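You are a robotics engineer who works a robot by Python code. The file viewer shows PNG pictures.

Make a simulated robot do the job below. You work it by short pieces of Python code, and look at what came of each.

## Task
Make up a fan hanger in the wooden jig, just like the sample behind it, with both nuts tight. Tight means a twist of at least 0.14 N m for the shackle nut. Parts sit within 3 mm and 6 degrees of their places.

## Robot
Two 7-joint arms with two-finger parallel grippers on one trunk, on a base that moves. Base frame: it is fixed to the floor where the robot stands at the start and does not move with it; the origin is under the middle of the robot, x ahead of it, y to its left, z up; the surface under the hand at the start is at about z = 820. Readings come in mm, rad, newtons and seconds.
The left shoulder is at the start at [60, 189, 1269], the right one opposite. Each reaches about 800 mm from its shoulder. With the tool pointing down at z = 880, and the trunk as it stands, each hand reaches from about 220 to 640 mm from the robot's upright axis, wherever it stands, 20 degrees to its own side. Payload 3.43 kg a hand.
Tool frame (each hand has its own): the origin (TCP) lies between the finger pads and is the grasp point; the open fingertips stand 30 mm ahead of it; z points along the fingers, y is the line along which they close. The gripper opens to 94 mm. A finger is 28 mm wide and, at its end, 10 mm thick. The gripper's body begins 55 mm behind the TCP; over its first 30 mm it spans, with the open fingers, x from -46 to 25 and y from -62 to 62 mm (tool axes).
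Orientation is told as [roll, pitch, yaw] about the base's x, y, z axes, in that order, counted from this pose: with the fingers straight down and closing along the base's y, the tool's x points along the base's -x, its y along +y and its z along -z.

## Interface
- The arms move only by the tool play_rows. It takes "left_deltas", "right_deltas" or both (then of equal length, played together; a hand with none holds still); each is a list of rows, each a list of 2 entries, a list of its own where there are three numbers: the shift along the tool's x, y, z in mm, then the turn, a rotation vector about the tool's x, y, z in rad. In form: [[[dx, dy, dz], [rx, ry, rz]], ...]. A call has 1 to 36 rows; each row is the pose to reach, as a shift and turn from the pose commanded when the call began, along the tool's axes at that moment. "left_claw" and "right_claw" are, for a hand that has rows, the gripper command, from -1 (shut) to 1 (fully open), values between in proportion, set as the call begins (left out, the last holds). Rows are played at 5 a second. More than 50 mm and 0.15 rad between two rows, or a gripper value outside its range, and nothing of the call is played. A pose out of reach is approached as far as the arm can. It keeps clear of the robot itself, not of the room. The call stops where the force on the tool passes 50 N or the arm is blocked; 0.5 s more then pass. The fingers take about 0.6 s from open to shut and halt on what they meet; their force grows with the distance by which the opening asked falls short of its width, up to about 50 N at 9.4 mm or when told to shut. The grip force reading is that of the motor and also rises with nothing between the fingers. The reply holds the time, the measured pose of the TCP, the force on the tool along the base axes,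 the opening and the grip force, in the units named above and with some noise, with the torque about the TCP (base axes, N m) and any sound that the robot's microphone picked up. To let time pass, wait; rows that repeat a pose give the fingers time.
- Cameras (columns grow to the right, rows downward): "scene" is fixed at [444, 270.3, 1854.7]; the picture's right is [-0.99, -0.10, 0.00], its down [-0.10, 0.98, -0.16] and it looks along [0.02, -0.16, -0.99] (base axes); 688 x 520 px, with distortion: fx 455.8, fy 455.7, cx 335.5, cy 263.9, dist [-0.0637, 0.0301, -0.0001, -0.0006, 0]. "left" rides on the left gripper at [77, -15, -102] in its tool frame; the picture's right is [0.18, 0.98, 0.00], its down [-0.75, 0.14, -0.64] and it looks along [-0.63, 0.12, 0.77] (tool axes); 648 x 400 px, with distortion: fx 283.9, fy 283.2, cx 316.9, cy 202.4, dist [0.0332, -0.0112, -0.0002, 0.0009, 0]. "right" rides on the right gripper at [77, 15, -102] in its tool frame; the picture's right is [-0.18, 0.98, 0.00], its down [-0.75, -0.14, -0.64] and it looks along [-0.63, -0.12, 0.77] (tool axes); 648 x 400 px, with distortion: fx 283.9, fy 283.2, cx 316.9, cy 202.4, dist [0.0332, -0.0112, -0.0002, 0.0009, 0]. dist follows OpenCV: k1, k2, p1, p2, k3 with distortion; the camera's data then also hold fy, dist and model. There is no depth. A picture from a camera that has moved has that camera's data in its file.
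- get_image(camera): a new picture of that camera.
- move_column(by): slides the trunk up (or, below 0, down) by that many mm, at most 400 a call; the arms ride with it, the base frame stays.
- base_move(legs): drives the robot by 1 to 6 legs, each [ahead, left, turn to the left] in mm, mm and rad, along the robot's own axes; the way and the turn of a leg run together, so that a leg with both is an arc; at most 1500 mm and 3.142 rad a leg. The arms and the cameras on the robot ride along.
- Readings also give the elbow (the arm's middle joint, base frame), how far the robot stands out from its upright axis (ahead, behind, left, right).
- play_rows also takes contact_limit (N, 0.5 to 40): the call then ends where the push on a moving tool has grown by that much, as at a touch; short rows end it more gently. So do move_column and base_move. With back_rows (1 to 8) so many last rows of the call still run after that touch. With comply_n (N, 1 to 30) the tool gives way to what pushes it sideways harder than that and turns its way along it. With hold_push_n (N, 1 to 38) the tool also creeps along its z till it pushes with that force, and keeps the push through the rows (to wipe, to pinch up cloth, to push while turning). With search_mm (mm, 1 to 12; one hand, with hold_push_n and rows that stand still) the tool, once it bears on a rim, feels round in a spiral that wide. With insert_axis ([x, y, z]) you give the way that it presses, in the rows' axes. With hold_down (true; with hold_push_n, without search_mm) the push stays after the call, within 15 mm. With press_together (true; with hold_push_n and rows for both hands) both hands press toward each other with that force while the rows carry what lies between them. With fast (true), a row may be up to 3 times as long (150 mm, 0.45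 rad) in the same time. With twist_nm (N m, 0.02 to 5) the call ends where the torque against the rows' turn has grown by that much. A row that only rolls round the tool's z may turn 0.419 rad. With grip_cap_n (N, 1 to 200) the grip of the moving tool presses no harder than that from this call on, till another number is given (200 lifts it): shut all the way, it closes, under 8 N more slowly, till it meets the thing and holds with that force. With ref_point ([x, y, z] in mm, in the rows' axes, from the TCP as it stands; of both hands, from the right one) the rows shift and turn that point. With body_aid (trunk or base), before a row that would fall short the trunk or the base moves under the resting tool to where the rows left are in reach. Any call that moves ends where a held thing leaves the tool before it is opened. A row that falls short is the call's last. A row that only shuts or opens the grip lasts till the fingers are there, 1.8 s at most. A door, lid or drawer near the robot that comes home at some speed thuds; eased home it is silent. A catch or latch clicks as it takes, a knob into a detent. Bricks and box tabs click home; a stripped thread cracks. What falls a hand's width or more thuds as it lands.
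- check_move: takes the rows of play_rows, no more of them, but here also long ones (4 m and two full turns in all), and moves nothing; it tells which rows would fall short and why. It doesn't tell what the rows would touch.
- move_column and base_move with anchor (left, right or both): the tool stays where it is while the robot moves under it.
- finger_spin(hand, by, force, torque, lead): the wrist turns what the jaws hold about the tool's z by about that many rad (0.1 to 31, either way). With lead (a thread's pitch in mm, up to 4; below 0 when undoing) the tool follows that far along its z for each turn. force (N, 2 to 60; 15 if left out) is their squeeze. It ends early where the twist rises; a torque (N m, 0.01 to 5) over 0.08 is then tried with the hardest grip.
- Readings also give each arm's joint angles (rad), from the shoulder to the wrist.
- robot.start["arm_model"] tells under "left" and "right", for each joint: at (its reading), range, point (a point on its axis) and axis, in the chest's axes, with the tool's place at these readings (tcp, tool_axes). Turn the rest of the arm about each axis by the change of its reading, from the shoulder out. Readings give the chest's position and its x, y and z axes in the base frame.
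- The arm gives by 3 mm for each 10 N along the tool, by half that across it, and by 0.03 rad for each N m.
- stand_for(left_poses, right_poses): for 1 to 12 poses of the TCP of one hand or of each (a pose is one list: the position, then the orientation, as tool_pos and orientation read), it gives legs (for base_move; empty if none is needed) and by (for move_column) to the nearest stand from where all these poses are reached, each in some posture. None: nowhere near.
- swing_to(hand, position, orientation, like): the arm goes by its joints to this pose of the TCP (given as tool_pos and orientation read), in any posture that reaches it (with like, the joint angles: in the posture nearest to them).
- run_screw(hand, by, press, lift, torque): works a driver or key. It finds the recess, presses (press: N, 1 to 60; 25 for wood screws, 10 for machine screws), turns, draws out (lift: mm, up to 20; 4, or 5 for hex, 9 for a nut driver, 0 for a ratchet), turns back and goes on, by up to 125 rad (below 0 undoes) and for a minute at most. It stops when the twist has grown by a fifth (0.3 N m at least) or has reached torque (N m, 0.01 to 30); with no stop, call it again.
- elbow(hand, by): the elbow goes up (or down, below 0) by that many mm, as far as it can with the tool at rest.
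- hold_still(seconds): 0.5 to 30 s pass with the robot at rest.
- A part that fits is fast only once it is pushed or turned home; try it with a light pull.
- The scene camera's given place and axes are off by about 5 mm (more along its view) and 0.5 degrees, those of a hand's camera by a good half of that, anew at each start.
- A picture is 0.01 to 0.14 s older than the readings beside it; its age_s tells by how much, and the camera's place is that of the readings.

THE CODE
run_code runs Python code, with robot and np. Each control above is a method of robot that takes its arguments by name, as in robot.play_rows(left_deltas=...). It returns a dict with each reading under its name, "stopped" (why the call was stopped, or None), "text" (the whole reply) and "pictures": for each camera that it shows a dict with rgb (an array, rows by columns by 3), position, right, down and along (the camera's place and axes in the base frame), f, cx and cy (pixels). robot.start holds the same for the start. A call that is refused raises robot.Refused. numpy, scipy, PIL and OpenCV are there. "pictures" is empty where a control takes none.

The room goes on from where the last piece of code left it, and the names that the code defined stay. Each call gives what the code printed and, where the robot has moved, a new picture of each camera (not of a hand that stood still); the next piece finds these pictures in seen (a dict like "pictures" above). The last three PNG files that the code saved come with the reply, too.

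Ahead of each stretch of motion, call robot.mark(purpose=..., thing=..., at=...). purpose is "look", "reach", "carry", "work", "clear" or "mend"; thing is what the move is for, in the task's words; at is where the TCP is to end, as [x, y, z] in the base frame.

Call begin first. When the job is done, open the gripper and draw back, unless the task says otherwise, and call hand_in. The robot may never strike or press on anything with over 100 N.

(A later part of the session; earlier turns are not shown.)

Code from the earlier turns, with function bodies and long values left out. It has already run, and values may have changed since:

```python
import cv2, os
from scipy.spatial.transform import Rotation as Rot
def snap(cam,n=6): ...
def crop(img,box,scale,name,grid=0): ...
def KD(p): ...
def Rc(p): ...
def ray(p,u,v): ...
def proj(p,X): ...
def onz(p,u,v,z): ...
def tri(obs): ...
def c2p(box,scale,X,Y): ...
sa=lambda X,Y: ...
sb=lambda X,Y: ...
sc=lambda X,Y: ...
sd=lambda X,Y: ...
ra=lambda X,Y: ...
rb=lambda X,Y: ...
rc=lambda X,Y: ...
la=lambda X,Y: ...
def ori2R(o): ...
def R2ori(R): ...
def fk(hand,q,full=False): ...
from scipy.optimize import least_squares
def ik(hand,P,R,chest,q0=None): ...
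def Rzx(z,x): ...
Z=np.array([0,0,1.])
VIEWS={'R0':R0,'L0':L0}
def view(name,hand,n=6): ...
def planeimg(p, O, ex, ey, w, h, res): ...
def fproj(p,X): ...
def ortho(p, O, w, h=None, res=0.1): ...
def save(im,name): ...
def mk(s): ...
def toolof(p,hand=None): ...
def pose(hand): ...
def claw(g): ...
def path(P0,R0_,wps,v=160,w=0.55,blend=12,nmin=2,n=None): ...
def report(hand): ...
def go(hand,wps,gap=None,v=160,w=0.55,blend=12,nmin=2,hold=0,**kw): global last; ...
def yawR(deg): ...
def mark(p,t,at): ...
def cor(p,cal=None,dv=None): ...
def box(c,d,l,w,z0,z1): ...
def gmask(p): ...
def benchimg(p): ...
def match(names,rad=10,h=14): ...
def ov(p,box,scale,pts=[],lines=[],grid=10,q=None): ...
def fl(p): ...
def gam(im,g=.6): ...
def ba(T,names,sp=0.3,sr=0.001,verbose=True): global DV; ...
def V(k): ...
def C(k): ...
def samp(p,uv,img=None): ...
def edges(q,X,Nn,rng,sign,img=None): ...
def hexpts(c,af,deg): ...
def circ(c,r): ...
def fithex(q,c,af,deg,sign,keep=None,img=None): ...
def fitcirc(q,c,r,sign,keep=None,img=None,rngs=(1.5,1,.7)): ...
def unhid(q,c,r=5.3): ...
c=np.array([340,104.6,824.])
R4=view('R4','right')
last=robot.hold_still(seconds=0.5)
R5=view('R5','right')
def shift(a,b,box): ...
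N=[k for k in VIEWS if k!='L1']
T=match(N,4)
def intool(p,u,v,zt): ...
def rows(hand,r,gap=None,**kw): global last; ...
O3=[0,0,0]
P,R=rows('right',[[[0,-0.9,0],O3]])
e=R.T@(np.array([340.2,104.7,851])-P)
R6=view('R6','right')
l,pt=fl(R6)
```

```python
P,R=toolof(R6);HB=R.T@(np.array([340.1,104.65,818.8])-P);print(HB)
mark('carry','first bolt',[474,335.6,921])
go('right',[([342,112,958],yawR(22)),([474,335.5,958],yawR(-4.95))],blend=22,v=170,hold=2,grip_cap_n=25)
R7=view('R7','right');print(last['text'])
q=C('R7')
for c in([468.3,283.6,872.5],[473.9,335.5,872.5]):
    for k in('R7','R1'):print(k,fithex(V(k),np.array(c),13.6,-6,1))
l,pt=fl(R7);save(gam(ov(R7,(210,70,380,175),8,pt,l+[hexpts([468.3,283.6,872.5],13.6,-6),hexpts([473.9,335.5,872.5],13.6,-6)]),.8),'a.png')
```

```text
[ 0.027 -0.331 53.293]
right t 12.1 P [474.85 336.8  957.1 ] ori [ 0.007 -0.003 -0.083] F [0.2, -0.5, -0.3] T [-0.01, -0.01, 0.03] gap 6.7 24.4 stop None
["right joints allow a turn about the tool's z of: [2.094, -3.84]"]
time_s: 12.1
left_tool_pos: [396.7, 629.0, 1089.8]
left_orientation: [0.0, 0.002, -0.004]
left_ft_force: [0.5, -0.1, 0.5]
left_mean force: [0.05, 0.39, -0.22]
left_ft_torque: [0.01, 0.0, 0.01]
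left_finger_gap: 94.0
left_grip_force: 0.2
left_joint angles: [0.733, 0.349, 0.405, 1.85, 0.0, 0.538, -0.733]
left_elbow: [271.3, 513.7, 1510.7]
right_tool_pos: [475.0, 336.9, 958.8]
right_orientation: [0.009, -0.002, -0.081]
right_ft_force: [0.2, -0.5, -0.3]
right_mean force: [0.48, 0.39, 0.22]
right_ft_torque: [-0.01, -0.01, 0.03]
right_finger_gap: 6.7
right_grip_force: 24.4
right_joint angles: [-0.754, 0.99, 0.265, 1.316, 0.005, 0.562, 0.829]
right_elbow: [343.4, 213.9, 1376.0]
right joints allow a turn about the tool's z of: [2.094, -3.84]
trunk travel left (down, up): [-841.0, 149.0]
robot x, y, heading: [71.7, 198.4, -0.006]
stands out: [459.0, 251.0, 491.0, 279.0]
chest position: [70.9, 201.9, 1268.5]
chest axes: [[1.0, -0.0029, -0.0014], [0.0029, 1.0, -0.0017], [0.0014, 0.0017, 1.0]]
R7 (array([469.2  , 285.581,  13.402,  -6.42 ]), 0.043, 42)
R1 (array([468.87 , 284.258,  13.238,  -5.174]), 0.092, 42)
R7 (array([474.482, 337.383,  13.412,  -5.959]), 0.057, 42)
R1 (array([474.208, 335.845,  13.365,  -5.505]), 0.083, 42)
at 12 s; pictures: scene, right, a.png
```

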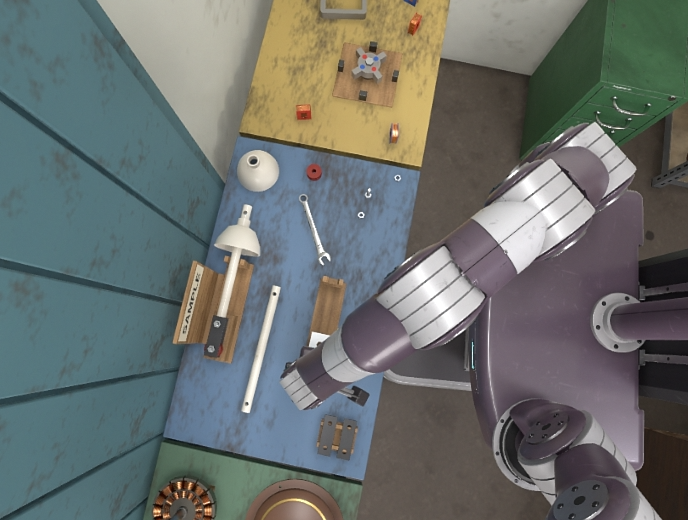

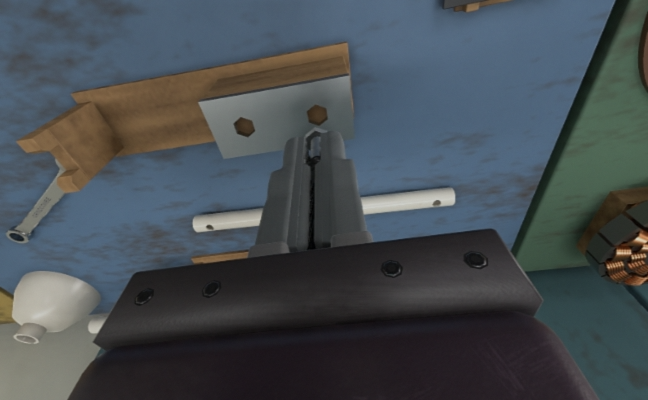

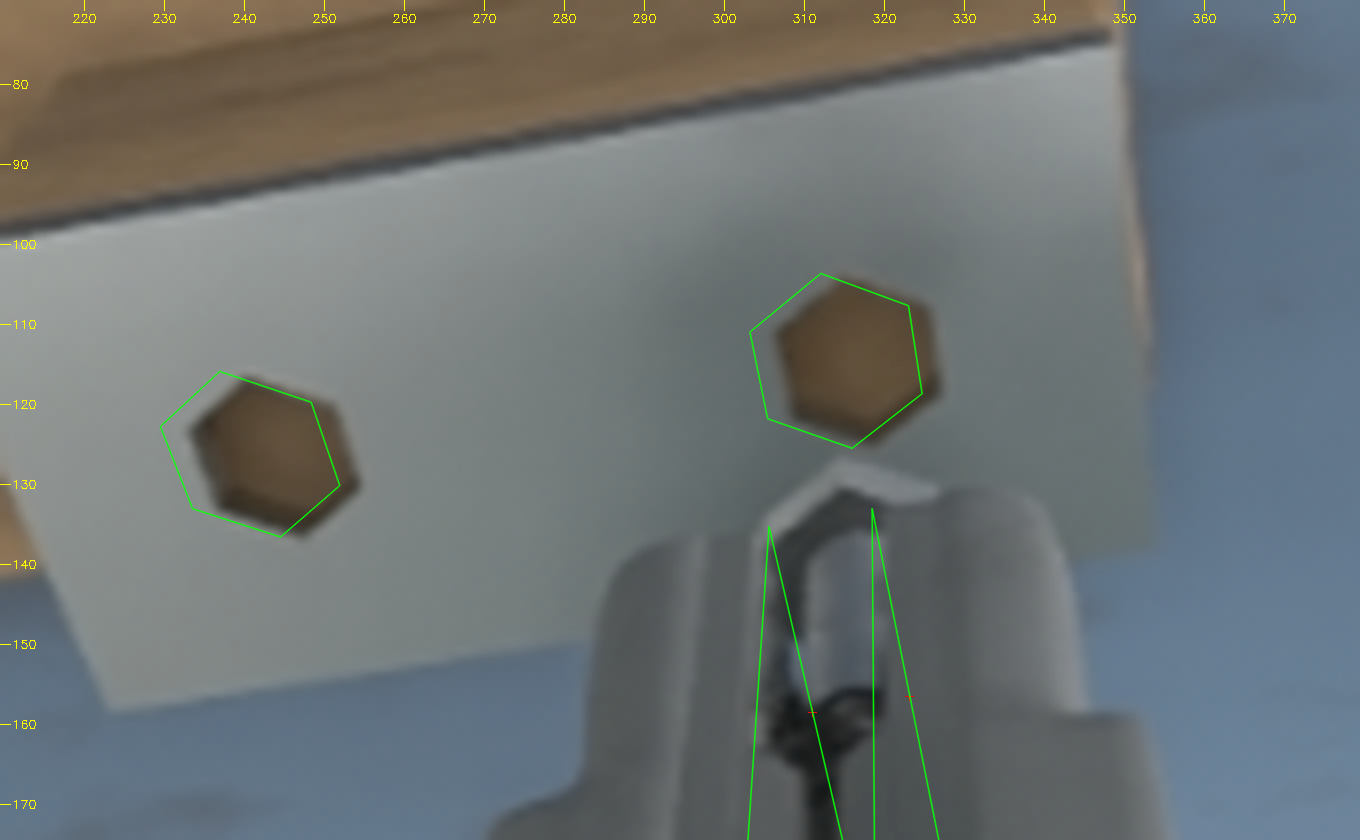

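```python
q=C('R7');zj=872.5
p1=np.r_[fithex(q,np.array([469.2,285.6,zj]),13.4,-6,1)[0][:2],zj];p2=np.r_[fithex(q,np.array([474.5,337.4,zj]),13.4,-6,1)[0][:2],zj]
def Rz(d): return Rot.from_euler('z',d,degrees=True).as_matrix()
JY=-np.degrees(np.arctan2(*(p2-p1)[:2]));J=np.r_[(p1+p2)/2,JY];print(J)
def toJ(X,J): return (np.array(X)-J[:3])@Rz(J[3])
def frJ(X,J): return np.array(X,float)@Rz(J[3]).T+J[:3]
for uv in[(198.5,101),(349,75),(223,158.3),(354.5,138.3)]:print(toJ(onz(q,*uv,zj),J))
def seg(a,b,n,nrm,sign):
    X=np.linspace(np.array(a,float),np.array(b,float),n);return X,np.tile(np.array(nrm,float),(n,1)),sign
def hexs(c,af,deg,sign,ks=range(6),n=6):
    k=np.repeat(list(ks),n);s=np.tile(np.linspace(-.33,.33,n),len(list(ks)));a=np.radians(deg+30+60*k);Nn=np.c_[np.cos(a),np.sin(a),0*a]
    return np.array(c)+Nn*af/2+np.cross(Z,Nn)*(s*af/np.sqrt(3))[:,None],Nn,sign
def cirs(c,r,sign,a0=0,a1=360,n=32):
    a=np.radians(np.linspace(a0,a1,n,endpoint=False));Nn=np.c_[np.cos(a),np.sin(a),0*a];return np.array(c)+Nn*r,Nn,sign
for nm_,s in{'near':seg([-22,-46,0],[-22,46,0],12,[-1,0,0],-1),'endm':seg([-20,-50,0],[20,-50,0],10,[0,-1,0],0),'endp':seg([-20,50,0],[20,50,0],10,[0,1,0],0),'far':seg([22,-48,0],[22,-12,0],8,[1,0,0],0)}.items():
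    E,w=edges(q,frJ(s[0],J),s[1]@Rz(J[3]).T,2,s[2]);print(nm_,(toJ(E,J)*s[1]).sum(1).round(2),w.round())
def camtool(p):
    q=cor(p);P,R=toolof(p);q=dict(q);M=R.T@Rc(q);q['position']=R.T@(q['position']-P);q['right'],q['down'],q['along']=M.T;return q
def fitmodel(q,M,x0,sig=(3,3,1,2),mask=None,rngs=(2,1,.7),wmin=4,img=None):
    x0=np.array(x0,float);x=x0.copy()
    for rng in rngs:
        O=[]
        for X,Nn,sg in M:
            E,w=edges(q,frJ(X,x),Nn@Rz(x[3]).T,rng,sg,img);ok=w>wmin;uv=fproj(q,E).round().astype(int)
            ok&=(uv[:,0]>2)&(uv[:,1]>2)&(uv[:,0]<q['rgb'].shape[1]-3)&(uv[:,1]<q['rgb'].shape[0]-3)
            if mask is not None: ok&=mask[np.clip(uv[:,1],0,399),np.clip(uv[:,0],0,647)]>0
            O.append((X[ok],Nn[ok],E[ok]))
        X,Nn,E=[np.vstack([o[i] for o in O]) for i in range(3)];D=E-q['position']
        def f(x):
            Y=q['position']+D*((x[2]+X[:,2]-q['position'][2])/D[:,2])[:,None];r=((toJ(Y,x)-X)*Nn).sum(1)/.15
            return np.r_[np.sign(r)*np.sqrt(np.log1p(r*r)),(x-x0)/np.array(sig)]
        s=least_squares(f,x);x=s.x
    return x,round(float(np.median(abs(s.fun[:-4]))*.15),3),len(X)
qt=camtool(R7)
print(fitmodel(qt,[hexs([0,0,0],13,0,-1,ks=[0,5],n=10)],[0,-.3,53.3,1],(2,2,.001,5),rngs=(1,.7,.5)))
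P,R=toolof(R6);print('hex angle in tool expected',np.degrees(np.arctan2(*(R.T@-Rz(24.2)[:,0])[1::-1])))
```

```text
[471.846 311.482 872.5    -5.833]
[-22.401 -49.349   0.   ]
[-22.009  50.079   0.   ]
[ 21.798 -50.204   0.   ]
[22.043 49.977  0.   ]
near [22.15 22.1  22.15 22.05 22.   22.2  22.1  22.1  21.95 22.2  22.1  21.95] [ 95. 114.  89. 120.  77.  85.  70.  98.  62.  62.  72.  99.]
endm [50.25 50.2  50.2  50.1  50.2  50.15 50.   50.2  50.25 50.05] [51. 46. 48. 45. 40. 29. 33. 29. 25. 21.]
endp [50.25 50.4  50.6  50.8  50.7  50.95 50.1  50.05 51.75 49.75] [48. 45. 33. 29. 35. 16.  5.  4.  1.  4.]
far [22.1  22.2  22.1  22.05 22.2  22.15 22.15 22.05] [20. 25. 21. 18. 20. 22. 18. 12.]
(array([-0.387, -0.077, 53.3  , -0.293]), 0.036, 20)
hex angle in tool expected 1.0829888515852304
at 12 s; pictures: none, as the robot has not moved
```

```python
HB=np.array([-.3,-.1,53.3])
JM=[seg([-22.1,-46,0],[-22.1,46,0],20,[-1,0,0],-1),seg([-20,-50.15,0],[20,-50.15,0],10,[0,-1,0],0),seg([22.1,-48,0],[22.1,48,0],20,[1,0,0],0),hexs([0,-26,0],13.4,0,1),hexs([0,26,0],13.4,0,1)]
def jig(p,M=None,sz=.4):
    x,r,n=fitmodel(cor(p),M or JM,J,(3,3,sz,2),gmask(p));print('jig',x,r,n);return x
J=jig(R7)
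Rt=yawR(-5.6);tg=frJ([0,26,2.5],J)-Rt@HB
go('right',[(tg,Rt)],v=50,hold=3)
R8=view('R8','right');J8=jig(R8);P,R=toolof(R8);print('head in jig',toJ(P+R@HB,J8),np.degrees(R2ori(R)[2])-J8[3])
save(gam(ov(R8,(180,90,380,195),7,[],[hexpts(frJ([0,s*26,0],J8),13.4,J8[3]) for s in(-1,1)]),.8),'a.png')
```

```text
jig [471.821 311.528 872.637  -5.858] 0.049 97
right t 13.7 P [472.84 335.41 928.64] ori [-0.007 -0.002 -0.106] F [-0.1, -0.3, -1.2] T [0.0, 0.02, 0.0] gap 6.7 25.0 stop None
["right joints allow a turn about the tool's z of: [2.094, -3.84]"]
jig [470.692 309.359 871.984  -5.94 ] 0.051 71
head in jig [-0.167 25.676  3.354] -0.12304299483379744
at 14 s; pictures: scene, right, a.png
```

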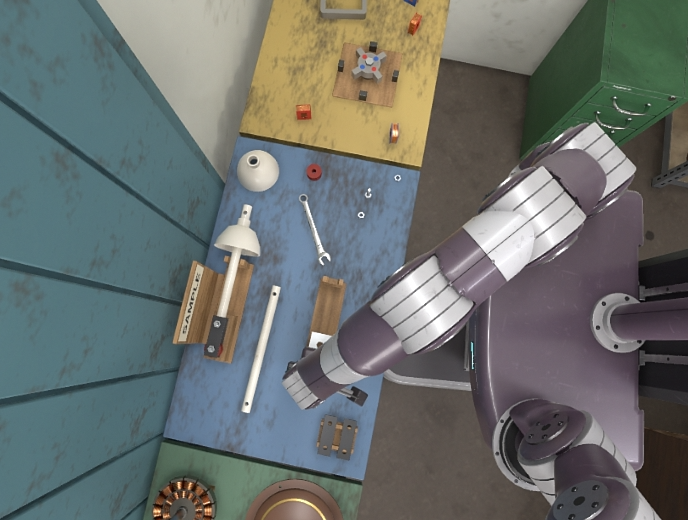

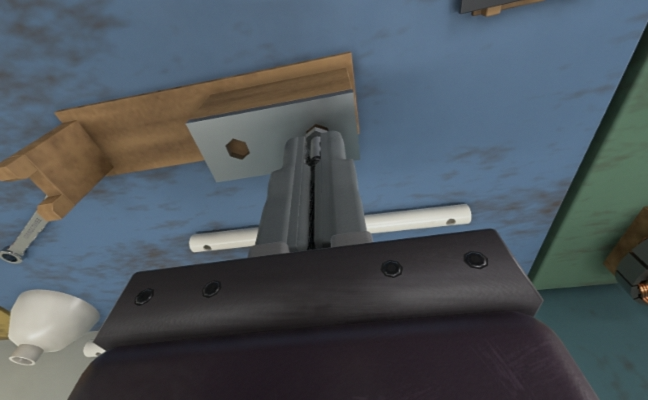

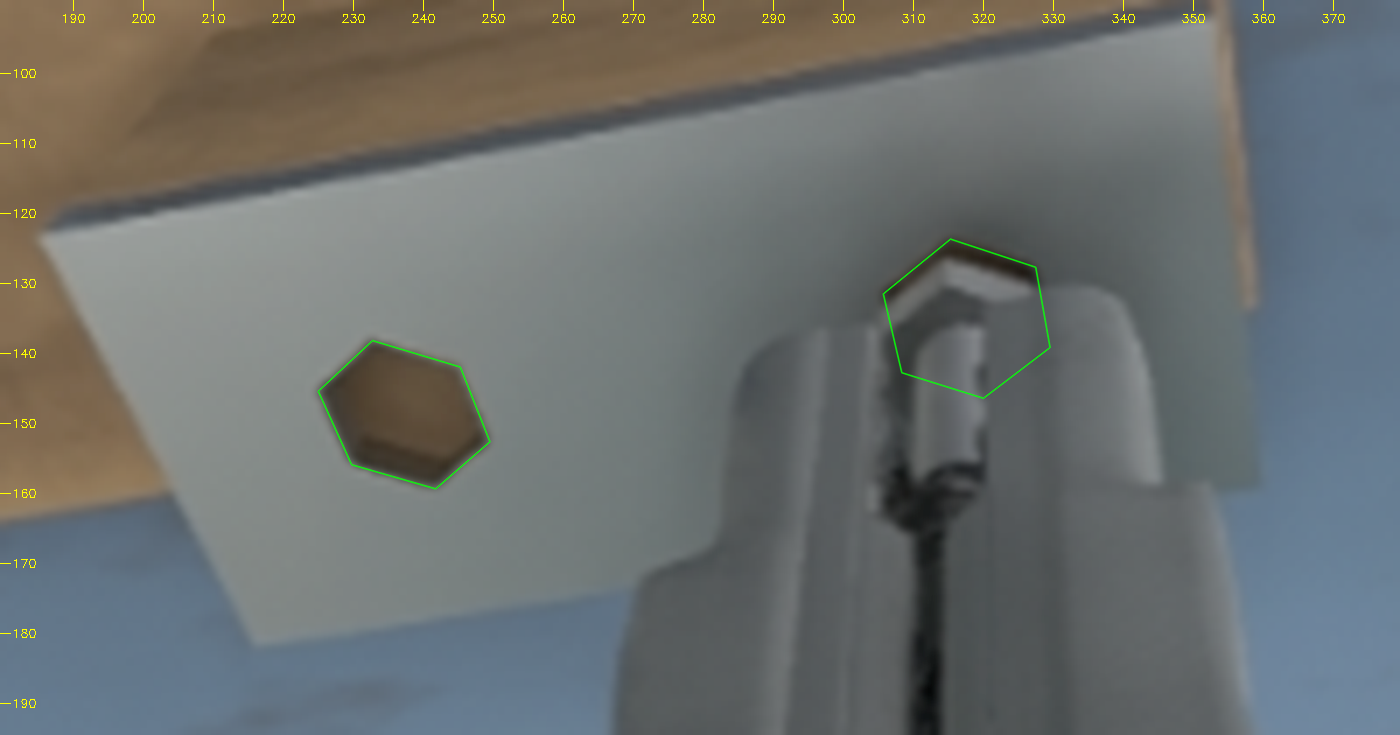

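```python
def rel(hand,ds,dyaw=0,**kw):
    P,R=pose(hand);n=len(ds)
    return rows(hand,[[R.T@np.array(d,float),R.T@Z*np.radians(dyaw)] for d in ds],**kw)
d=Rz(J8[3])@np.array([.17,.32,0])
rel('right',[d+[0,0,-z] for z in(1,1.8,2.6,3.4,4.4,5.5,6.6,7.7,8.7,9.5)],dyaw=.3,contact_limit=3)
R9=view('R9','right');J9=jig(R9);P,R=toolof(R9);print('head in jig',toJ(P+R@HB,J9),np.degrees(R2ori(R)[2])-J9[3])
save(gam(ov(R9,(180,90,380,195),7,[],[hexpts(frJ([0,s*26,0],J9),13.4,J9[3]) for s in(-1,)]),.8),'a.png')
```

```text
right t 15.6 P [474.61 338.6  924.51] ori [-0.007 -0.003 -0.097] F [0.0, 0.3, -0.4] T [0.0, 0.01, -0.06] gap 6.7 24.2 stop stopped in row 7 (right hand): the force on the tool changed by as much as was asked; the commanded pose now lies on the row's line, as far along as the tool got
["right joints allow a turn about the tool's z of: [2.094, -3.84]", "stopped in row 7 (right hand): the force on the tool changed by as much as was asked; the commanded pose now lies on the row's line, as far along as the tool got"]
jig [472.398 311.387 872.532  -5.97 ] 0.05 71
head in jig [-0.189 26.816 -1.324] 0.3970264973412627
at 16 s; pictures: scene, right, a.png
```

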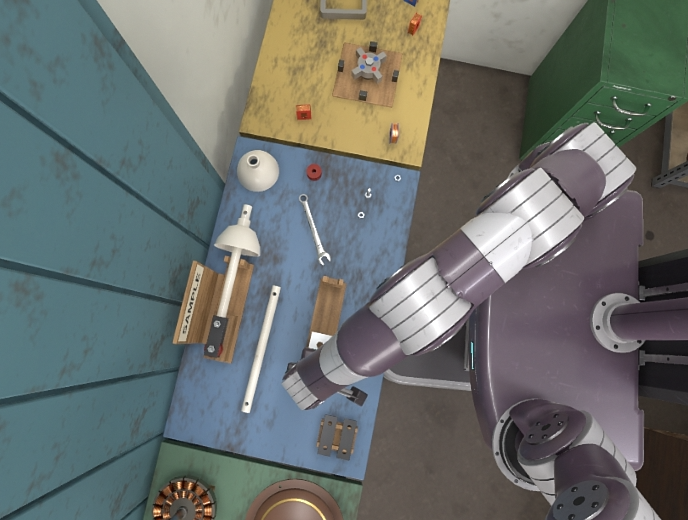

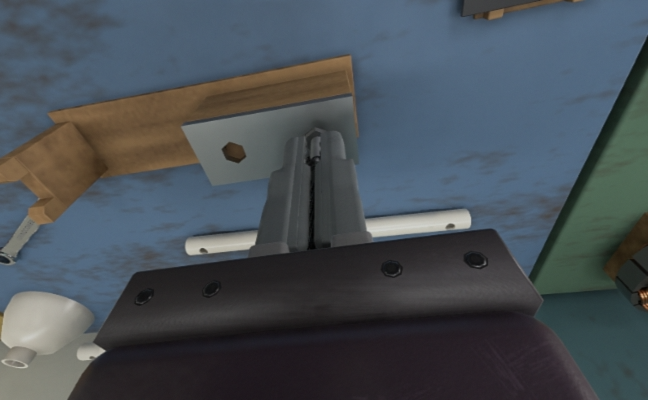

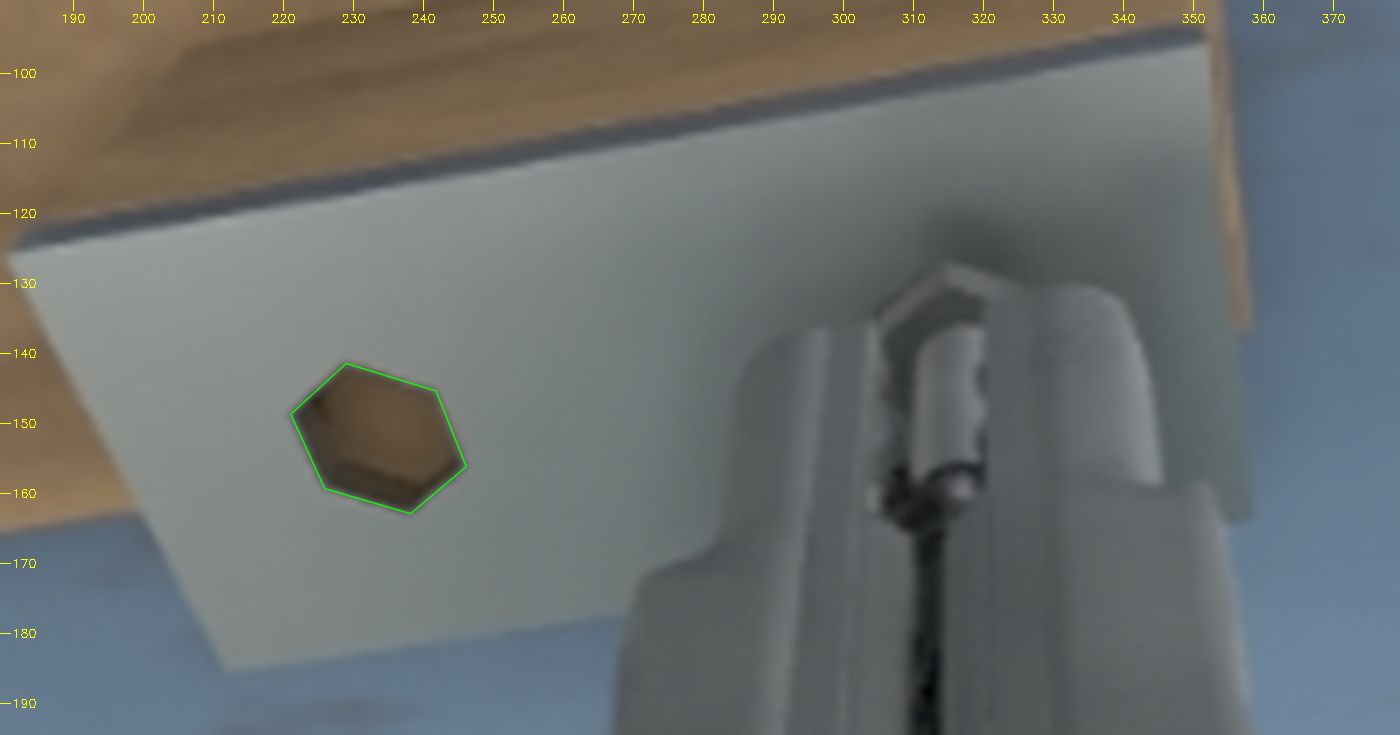

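```python
def enh(im,lo=None,hi=None):
    g=im.astype(np.float32);lo=np.percentile(g,.3) if lo is None else lo;hi=np.percentile(g,99.7) if hi is None else hi
    return np.clip((g-lo)/(hi-lo)*255,0,255).astype(np.uint8)
R9=view('R9','right',16)
save(np.hstack([enh(crop(p['rgb'],(296,115,336,170),12,None)) for p in(R7,R8,R9)]),'a.png')
print(last['text']);print(pose('right')[0])
J9=jig(R9,sz=3);P,R=toolof(R9);print('head in jig',toJ(P+R@HB,J9))
J8=jig(R8,sz=3);P,R=toolof(R8);print('head in jig',toJ(P+R@HB,J8))
```

```text
time_s: 15.6
left_tool_pos: [396.9, 629.2, 1089.6]
left_orientation: [0.0, 0.002, -0.004]
left_ft_force: [-0.9, 0.3, -0.7]
left_ft_torque: [-0.02, -0.01, 0.02]
left_finger_gap: 94.0
left_grip_force: 0.0
left_joint angles: [0.733, 0.349, 0.405, 1.85, 0.0, 0.538, -0.733]
left_elbow: [271.3, 513.7, 1510.7]
right_tool_pos: [474.1, 337.6, 925.8]
right_orientation: [-0.007, 0.001, -0.097]
right_ft_force: [0.0, 0.3, -0.4]
right_ft_torque: [0.0, 0.01, -0.06]
right_finger_gap: 6.7
right_grip_force: 24.2
right_joint angles: [-0.761, 1.084, 0.265, 1.248, -0.009, 0.548, 0.862]
right_elbow: [349.4, 220.0, 1342.2]
right joints allow a turn about the tool's z of: [2.094, -3.84]
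trunk travel left (down, up): [-841.0, 149.0]
robot x, y, heading: [71.7, 198.4, -0.006]
stands out: [459.0, 251.0, 491.0, 279.0]
chest position: [71.0, 202.1, 1268.4]
chest axes: [[1.0, -0.003, -0.0015], [0.003, 1.0, -0.0018], [0.0015, 0.0018, 1.0]]
stopped in row 7 (right hand): the force on the tool changed by as much as was asked; the commanded pose now lies on the row's line, as far along as the tool got
[474.612 338.604 924.505]
jig [472.443 311.325 872.41   -5.951] 0.049 71
head in jig [-0.232 26.873 -1.202]
jig [470.793 309.2   871.703  -5.9  ] 0.049 71
head in jig [-0.266 25.824  3.636]
at 16 s; pictures: a.png
```

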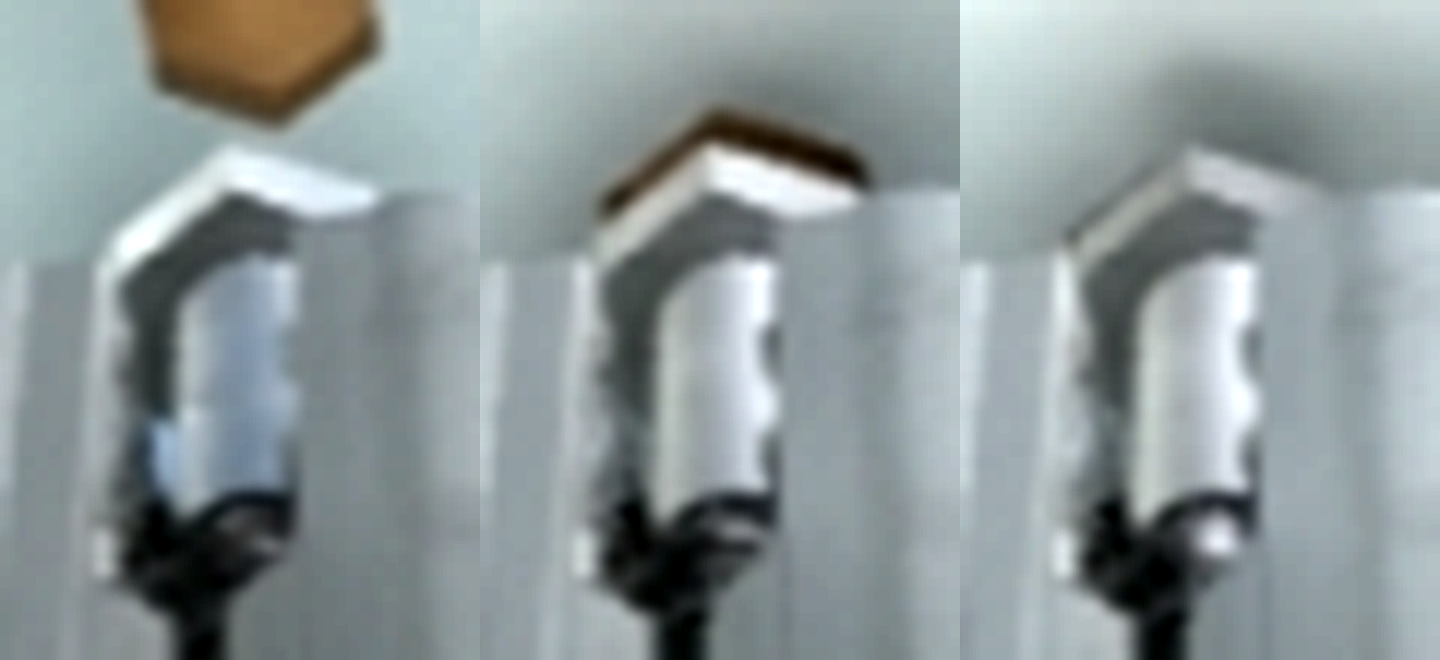

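```python
HB=np.array([.1,0,52.3])
d=Rz(J9[3])@np.array([.6,-.8,0])
rel('right',[d*.5,d+[0,0,-.2]]+[d+[0,0,-z] for z in(.4,.7,1.1,1.6,2.3,3.1,4,5,6)],contact_limit=4)
def chk(name,py,box=(296,115,336,170)):
    p=view(name,'right',10);Jn=jig(p,sz=1);P,R=toolof(p);print('head in jig',toJ(P+R@HB,Jn)-[0,py,0],np.degrees(R2ori(R)[2])-Jn[3])
    save(enh(crop(p['rgb'],box,12,None)),'a.png');return p,Jn
R10,J10=chk('R10',26)
```

```text
right t 18.4 P [473.76 336.   919.59] ori [-0.006 -0.    -0.098] F [-0.6, 0.5, 1.0] T [0.03, -0.04, 0.0] gap 6.7 24.6 stop stopped in row 11 (right hand): the force on the tool changed by as much as was asked; the commanded pose now lies on the row's line, as far along as the tool got
["right joints allow a turn about the tool's z of: [2.094, -3.84]", "stopped in row 11 (right hand): the force on the tool changed by as much as was asked; the commanded pose now lies on the row's line, as far along as the tool got"]
jig [470.945 310.088 872.162  -5.986] 0.048 71
head in jig [-0.002 -0.271 -4.866] 0.3910573228152341
at 18 s; pictures: scene, right, a.png
```

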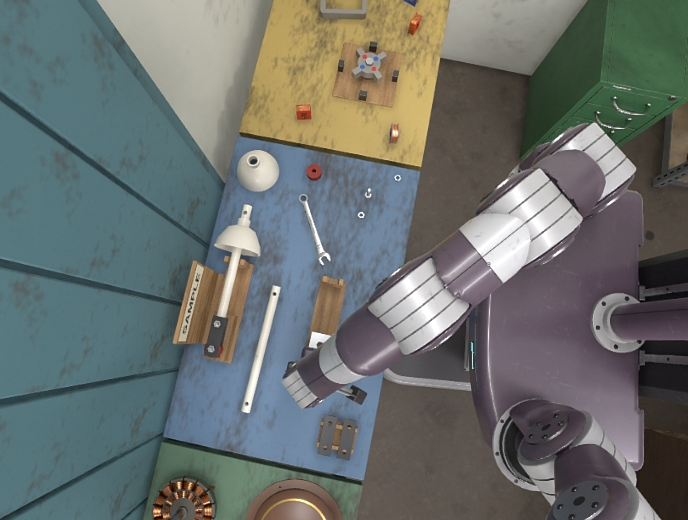

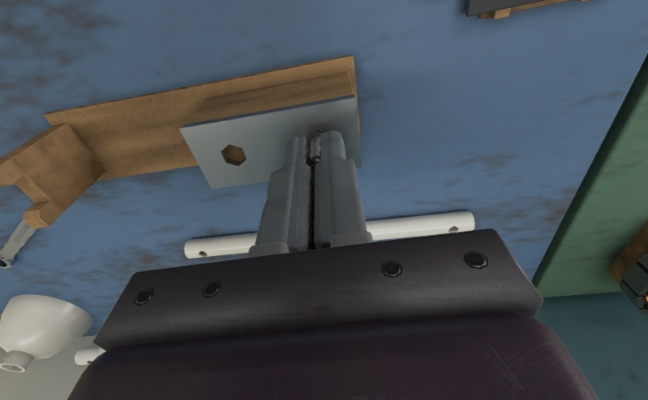

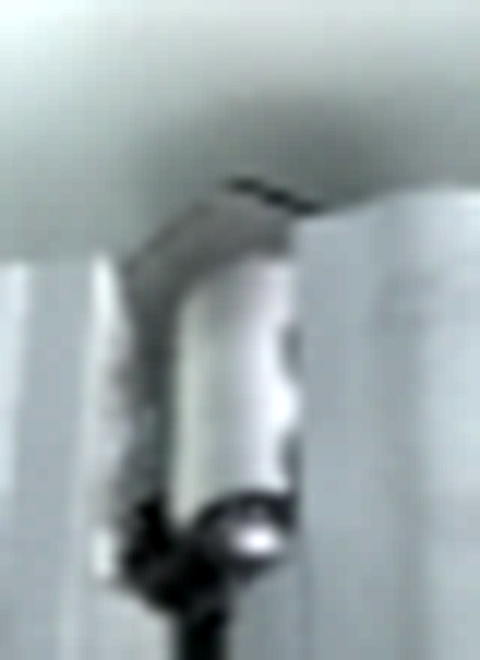

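```python
c=np.array([393.7,-69.8,824.3])
for k in('R2','R0','R1','R6'):
    q=V(k);print(k,fithex(q,c,13,13,-1,unhid(q,c)))
mark('clear','first bolt',[474,336,962])
rows('right',[[O3,O3]],gap=26)
P,R=pose('right')
mark('reach','second bolt',[393.7,-69.7,871])
go('right',[(P+[0,0,48],R),([398,-50,945],yawR(12)),([393.7,-69.7,900],yawR(13))],v=190,blend=11,hold=2)
R11=view('R11','right',10);q=C('R11');print(fithex(q,c,13,13,0,unhid(q,c)),fitcirc(q,[393.7,-69.7,861.5],3.2,0))
save(gam(ov(R11,(280,95,350,175),12,[],[hexpts(c,13,13),circ([393.7,-69.7,861.5],3.2)]),.7),'a.png')
```

```text
R2 (array([393.708, -69.243,  13.121,  12.763]), 0.043, 29)
R0 (array([393.88 , -69.407,  13.123,  13.397]), 0.046, 30)
R1 (array([393.617, -69.327,  13.187,  10.426]), 0.057, 31)
R6 (array([393.989, -70.362,  13.19 ,  11.449]), 0.098, 26)
right t 18.9 P [473.84 335.69 919.53] ori [-0.007  0.001 -0.098] F [-0.5, -0.6, -0.5] T [-0.03, 0.03, -0.01] gap 25.9 0.1 stop None
["right joints allow a turn about the tool's z of: [2.094, -3.84]"]
right t 22.1 P [395.09 -68.8  897.87] ori [ 0.002 -0.003  0.225] F [-0.4, -0.2, 0.9] T [0.01, 0.05, 0.01] gap 25.9 0.0 stop None
["right joints allow a turn about the tool's z of: [3.491, -5.236]"]
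(array([393.73 , -68.37 ,  13.084,  12.395]), 0.053, 30) (array([392.752, -68.142,   3.623]), 0.118, 48)
at 22 s; pictures: scene, right, a.png
```

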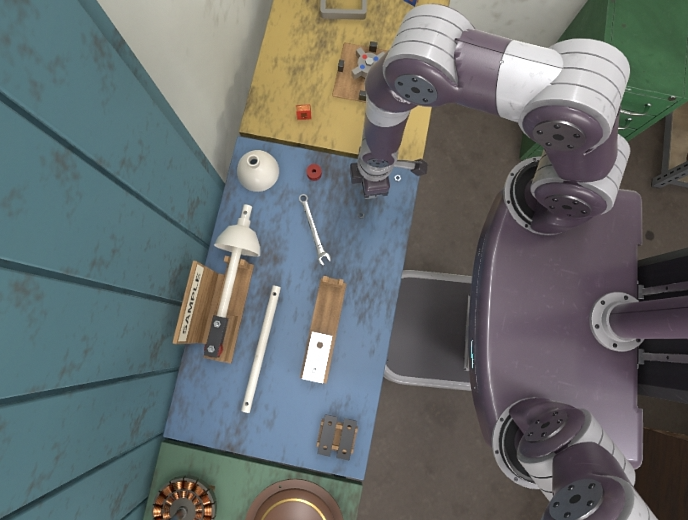

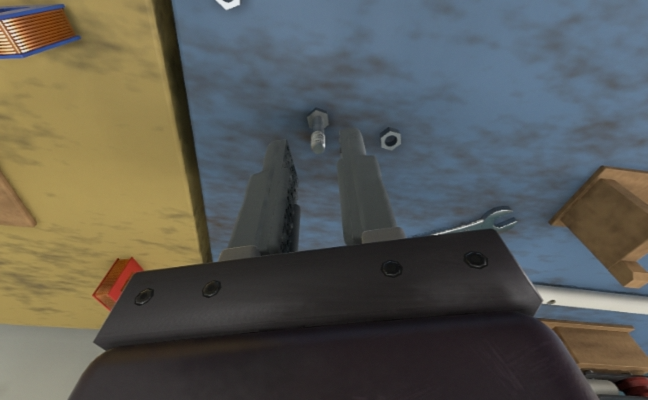

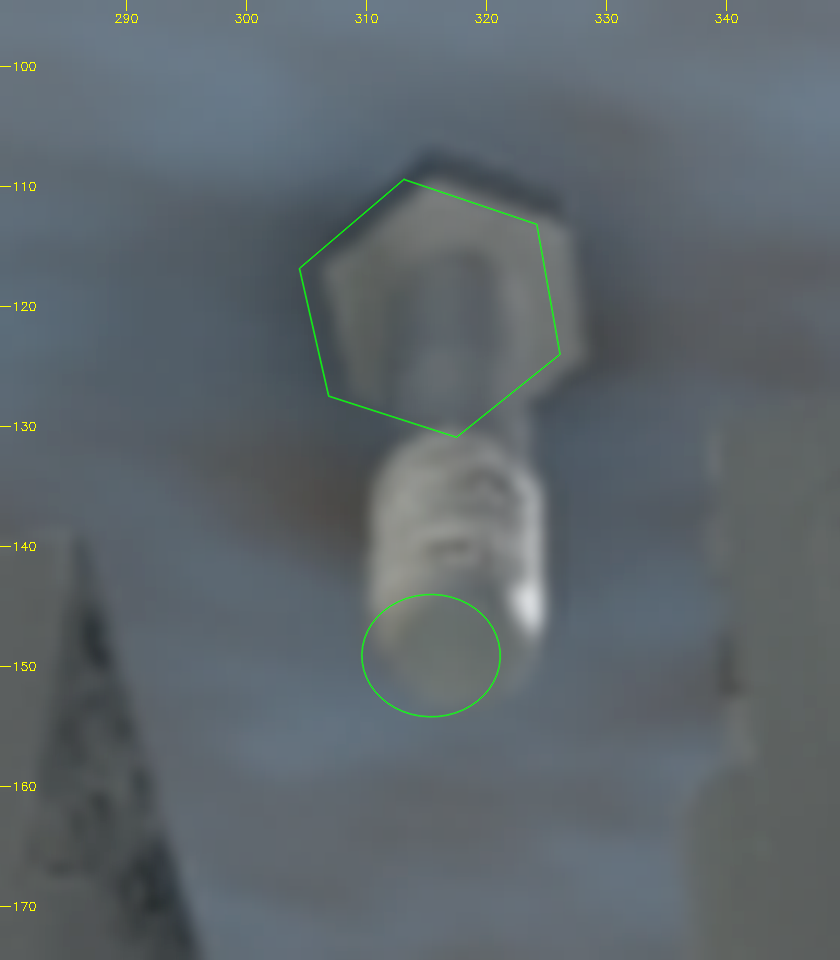

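```python
go('right',[([393.7,-68.4,871],yawR(12.5))],gap=18,v=60,hold=2)
R12=view('R12','right',10);q=C('R12');c=np.array([393.7,-69,824.6]);h=fithex(q,c,13,12.5,0,unhid(q,c));print(h)
P,R=toolof(R12);e=R.T@(np.r_[h[0][:2],848]-P);print(e)
save(enh(ov(R12,(285,115,350,195),10,[],[hexpts(np.r_[h[0][:2],824.6],13,h[0][3]),circ(np.r_[h[0][:2],861.5],3.2)]),30,160),'a.png')
if abs(e[1])<1.1 and abs(h[0][2]-13)<.6:
    rows('right',[[O3,O3]],gap=0,grip_cap_n=7);R13=view('R13','right',10);save(enh(crop(R13['rgb'],(296,115,336,170),12,None)),'b.png')
```

```text
right t 23.3 P [394.4  -70.48 871.71] ori [-0.    -0.     0.224] F [0.3, 0.1, 0.0] T [-0.01, -0.05, -0.01] gap 18.3 0.1 stop None
["right joints allow a turn about the tool's z of: [6.283, -5.236]"]
(array([394.411, -69.095,  12.988,  11.256]), 0.087, 30)
[-0.315  1.357 23.709]
at 23 s; pictures: scene, right, a.png
```

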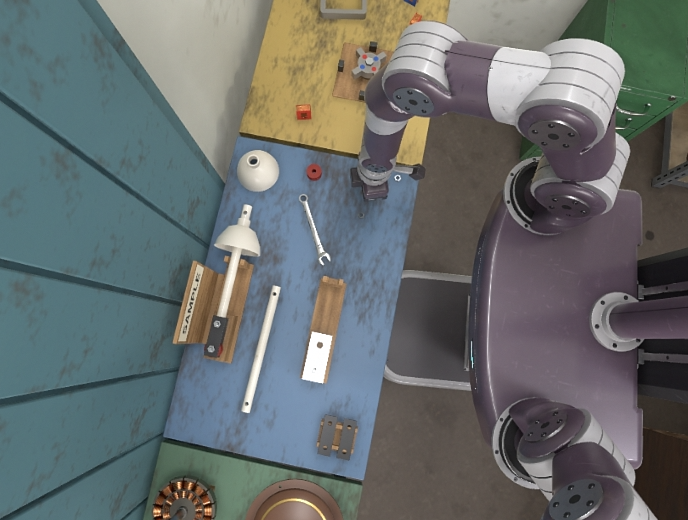

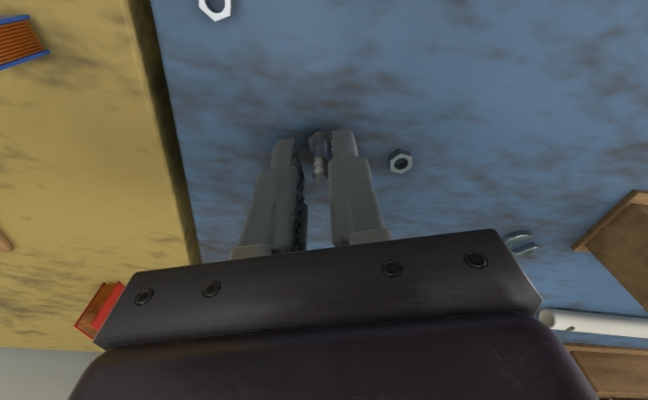

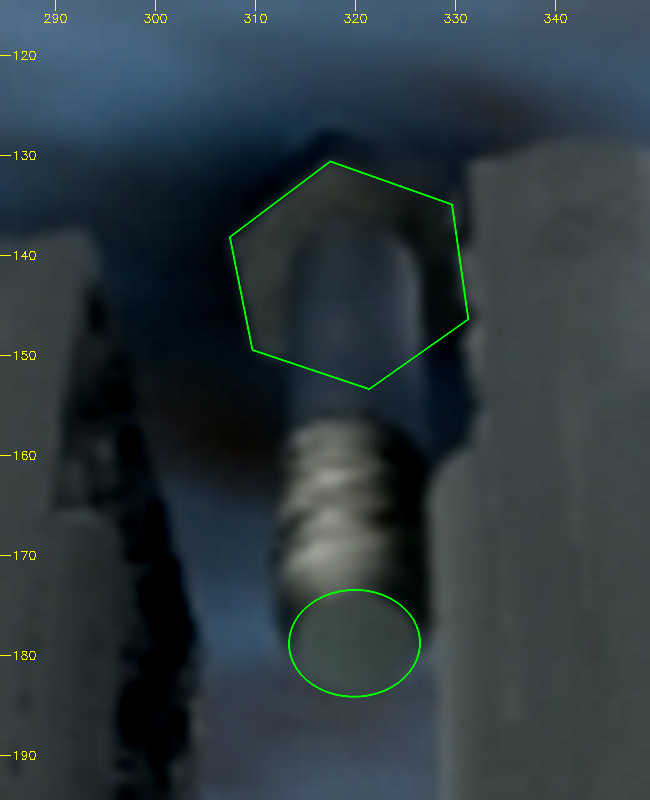

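```python
rows('right',[[[0,.8,0],O3]])
rows('right',[[O3,O3]],gap=0,grip_cap_n=7);R13=view('R13','right',10)
assert 5<last['right_finger_gap']<9
J=np.array([471.3,310.3,872.3,-5.96])
Rt=yawR(-5.2);tg=frJ([0,-26,12],J)-Rt@HB
mark('carry','second bolt',tg-[0,0,17])
go('right',[([395,-62,965],yawR(11)),(tg+[-1,-8,28],Rt),(tg,Rt)],v=180,blend=16,hold=3,grip_cap_n=25)
R14,J14=chk('R14',-26)
print(fitmodel(camtool(R14),[hexs([0,0,0],13,0,-1,ks=[0,5],n=10)],[0,0,52.3,1],(2,2,.001,5),rngs=(1,.7,.5)))
print(fitmodel(camtool(R8),[hexs([0,0,0],13,0,-1,ks=[0,5],n=10)],[0,0,52.3,1],(2,2,.001,5),rngs=(1,.7,.5)))
save(np.hstack([enh(crop(p['rgb'],(296,110,336,170),12,None)) for p in(R8,R13,R14)]),'a.png')
```

```text
right t 23.7 P [392.14 -69.14 872.94] ori [-0.001 -0.     0.223] F [-0.1, 0.6, -0.2] T [0.03, 0.01, 0.03] gap 18.3 0.1 stop None
["right joints allow a turn about the tool's z of: [6.283, -5.236]"]
right t 24.7 P [392.84 -68.88 872.42] ori [-0.001  0.004  0.223] F [-0.3, 0.8, 0.6] T [0.02, 0.0, 0.01] gap 6.8 43.1 stop None
["right joints allow a turn about the tool's z of: [6.283, -5.236]"]
right t 28.2 P [470.02 284.74 936.3 ] ori [ 0.003 -0.007 -0.09 ] F [-0.5, -0.1, -0.7] T [-0.01, 0.04, -0.01] gap 6.5 41.5 stop None
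["right joints allow a turn about the tool's z of: [2.269, -3.665]"]
jig [472.329 311.756 872.655  -5.81 ] 0.104 73
head in jig [ 0.703 -0.939 11.348] 0.6295441578465582
(array([ 0.455,  0.087, 52.3  ,  0.872]), 0.047, 20)
(array([ 0.157,  0.01 , 52.3  , -0.873]), 0.041, 20)
at 28 s; pictures: scene, right, a.png
```

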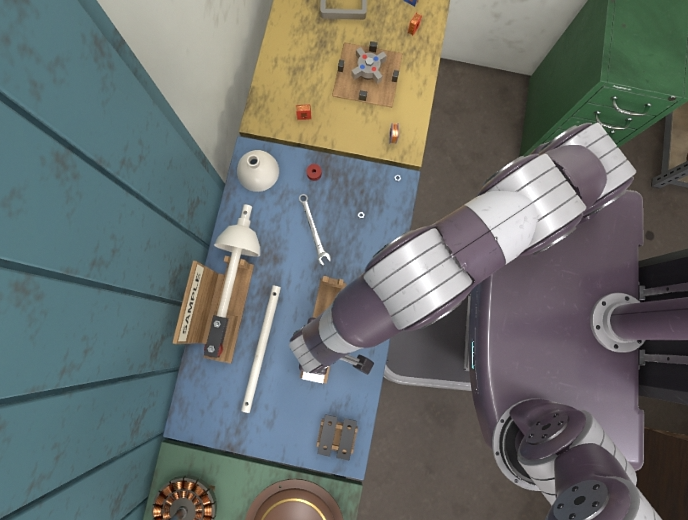

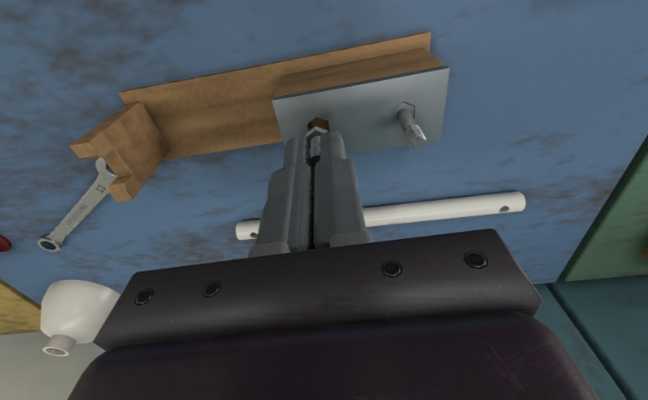

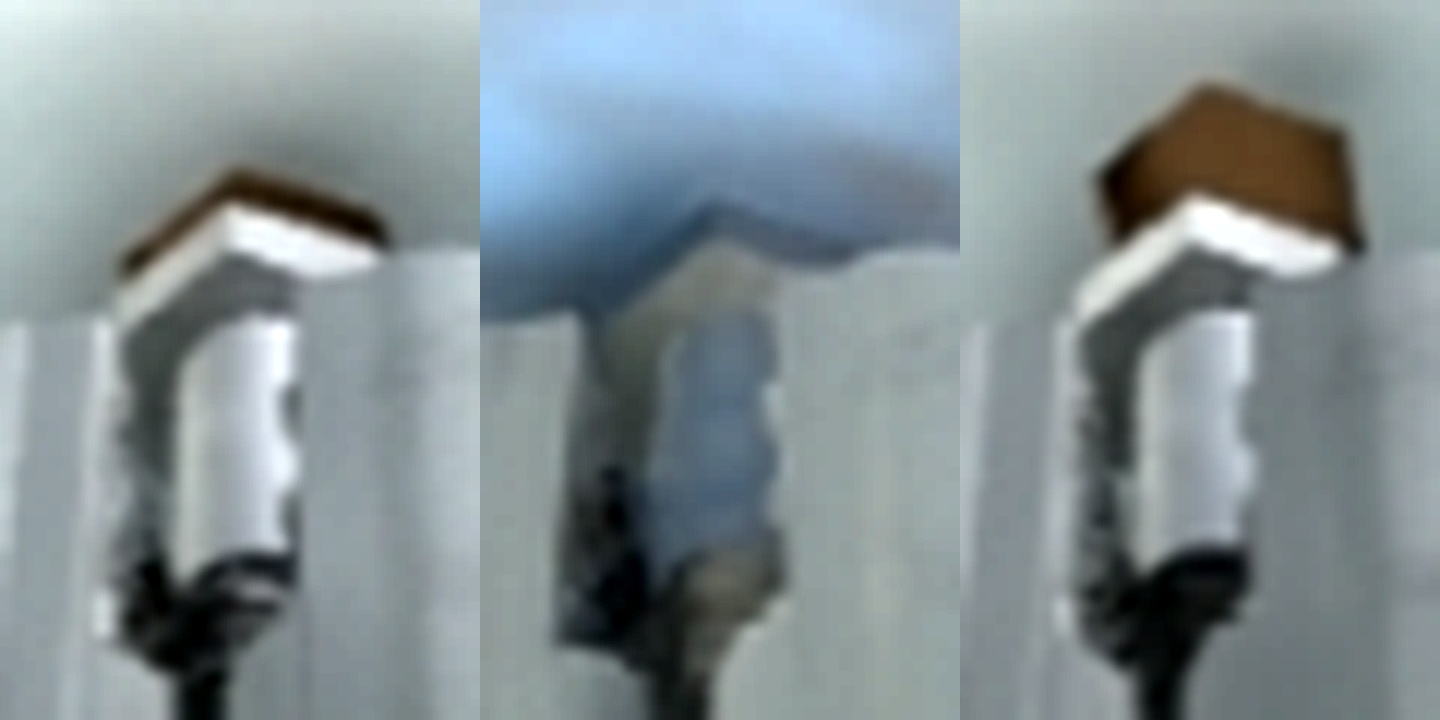

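```python
JM=[seg([-22.1,-46,0],[-22.1,46,0],20,[-1,0,0],-1),seg([-20,-50.1,0],[15,-50.1,0],10,[0,-1,0],-1),seg([-20,50.15,0],[0,50.15,0],8,[0,1,0],-1),seg([22.1,0,0],[22.1,20,0],6,[1,0,0],0),hexs([0,-26,0],13.4,0,1,ks=[1,2,3])]
HB=np.array([.35,.05,52.5])
J14=jig(R14,sz=1);P,R=toolof(R14);print(toJ(P+R@HB,J14))
Rt=ori2R([0,.002,np.radians(J14[3]+1)]);tg=frJ([0,-26,1.8],J14)-Rt@HB
go('right',[(tg,Rt)],v=25,hold=3)
JM=JM[:4]
R15,J15=chk('R15',-26)
```

```text
jig [472.409 311.658 872.525  -5.882] 0.05 45
[  0.397 -26.802  11.276]
right t 29.3 P [469.5  284.83 927.69] ori [-0.001  0.005 -0.091] F [-0.9, 0.9, -0.6] T [-0.01, -0.01, 0.01] gap 6.5 42.0 stop None
["right joints allow a turn about the tool's z of: [2.269, -3.665]"]
jig [471.645 310.152 872.185  -5.833] 0.05 34
head in jig [-0.198  0.605  3.003] 0.6104251289301343
at 29 s; pictures: scene, right, a.png
```

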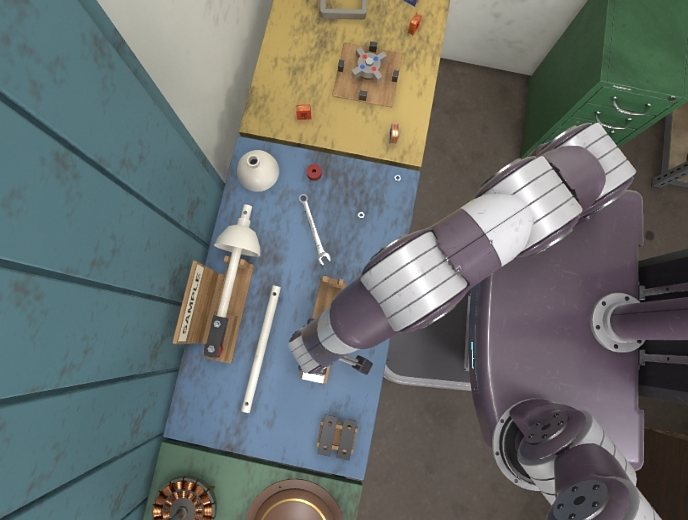

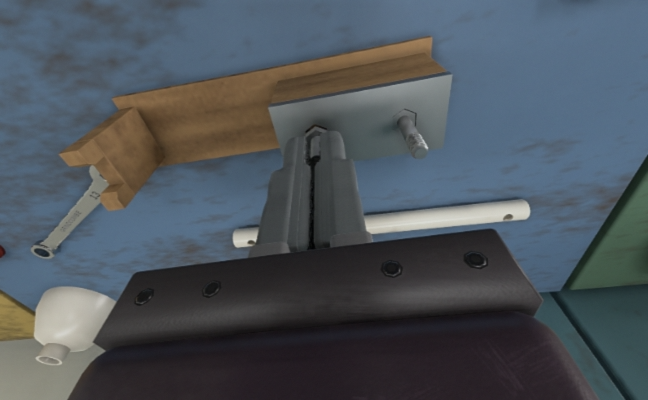

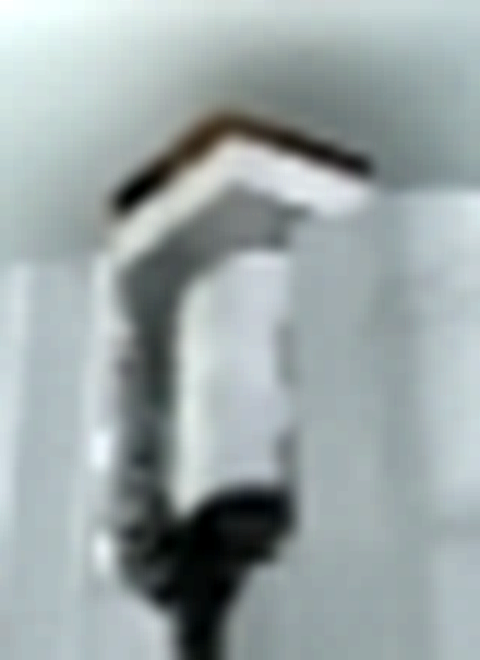

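```python
d=Rz(J15[3])@np.array([.15,-.45,0])
rel('right',[d+[0,0,-z] for z in(.8,1.6,2.2,2.7,3.2,3.8,4.5,5.4,6.4,7.4,8.4,9.2)],contact_limit=4)
R16,J16=chk('R16',-26)
```

```text
right t 32.2 P [469.54 285.88 920.7 ] ori [-0.002  0.005 -0.089] F [-0.6, 0.1, 0.4] T [-0.01, 0.05, 0.01] gap 6.5 42.3 stop stopped in row 12 (right hand): the force on the tool changed by as much as was asked; the commanded pose now lies on the row's line, as far along as the tool got
["right joints allow a turn about the tool's z of: [2.269, -3.665]", "stopped in row 12 (right hand): the force on the tool changed by as much as was asked; the commanded pose now lies on the row's line, as far along as the tool got"]
jig [471.727 311.504 872.42   -5.748] 0.045 32
head in jig [-0.244  0.24  -4.212] 0.6592874875124703
at 32 s; pictures: scene, right, a.png
```

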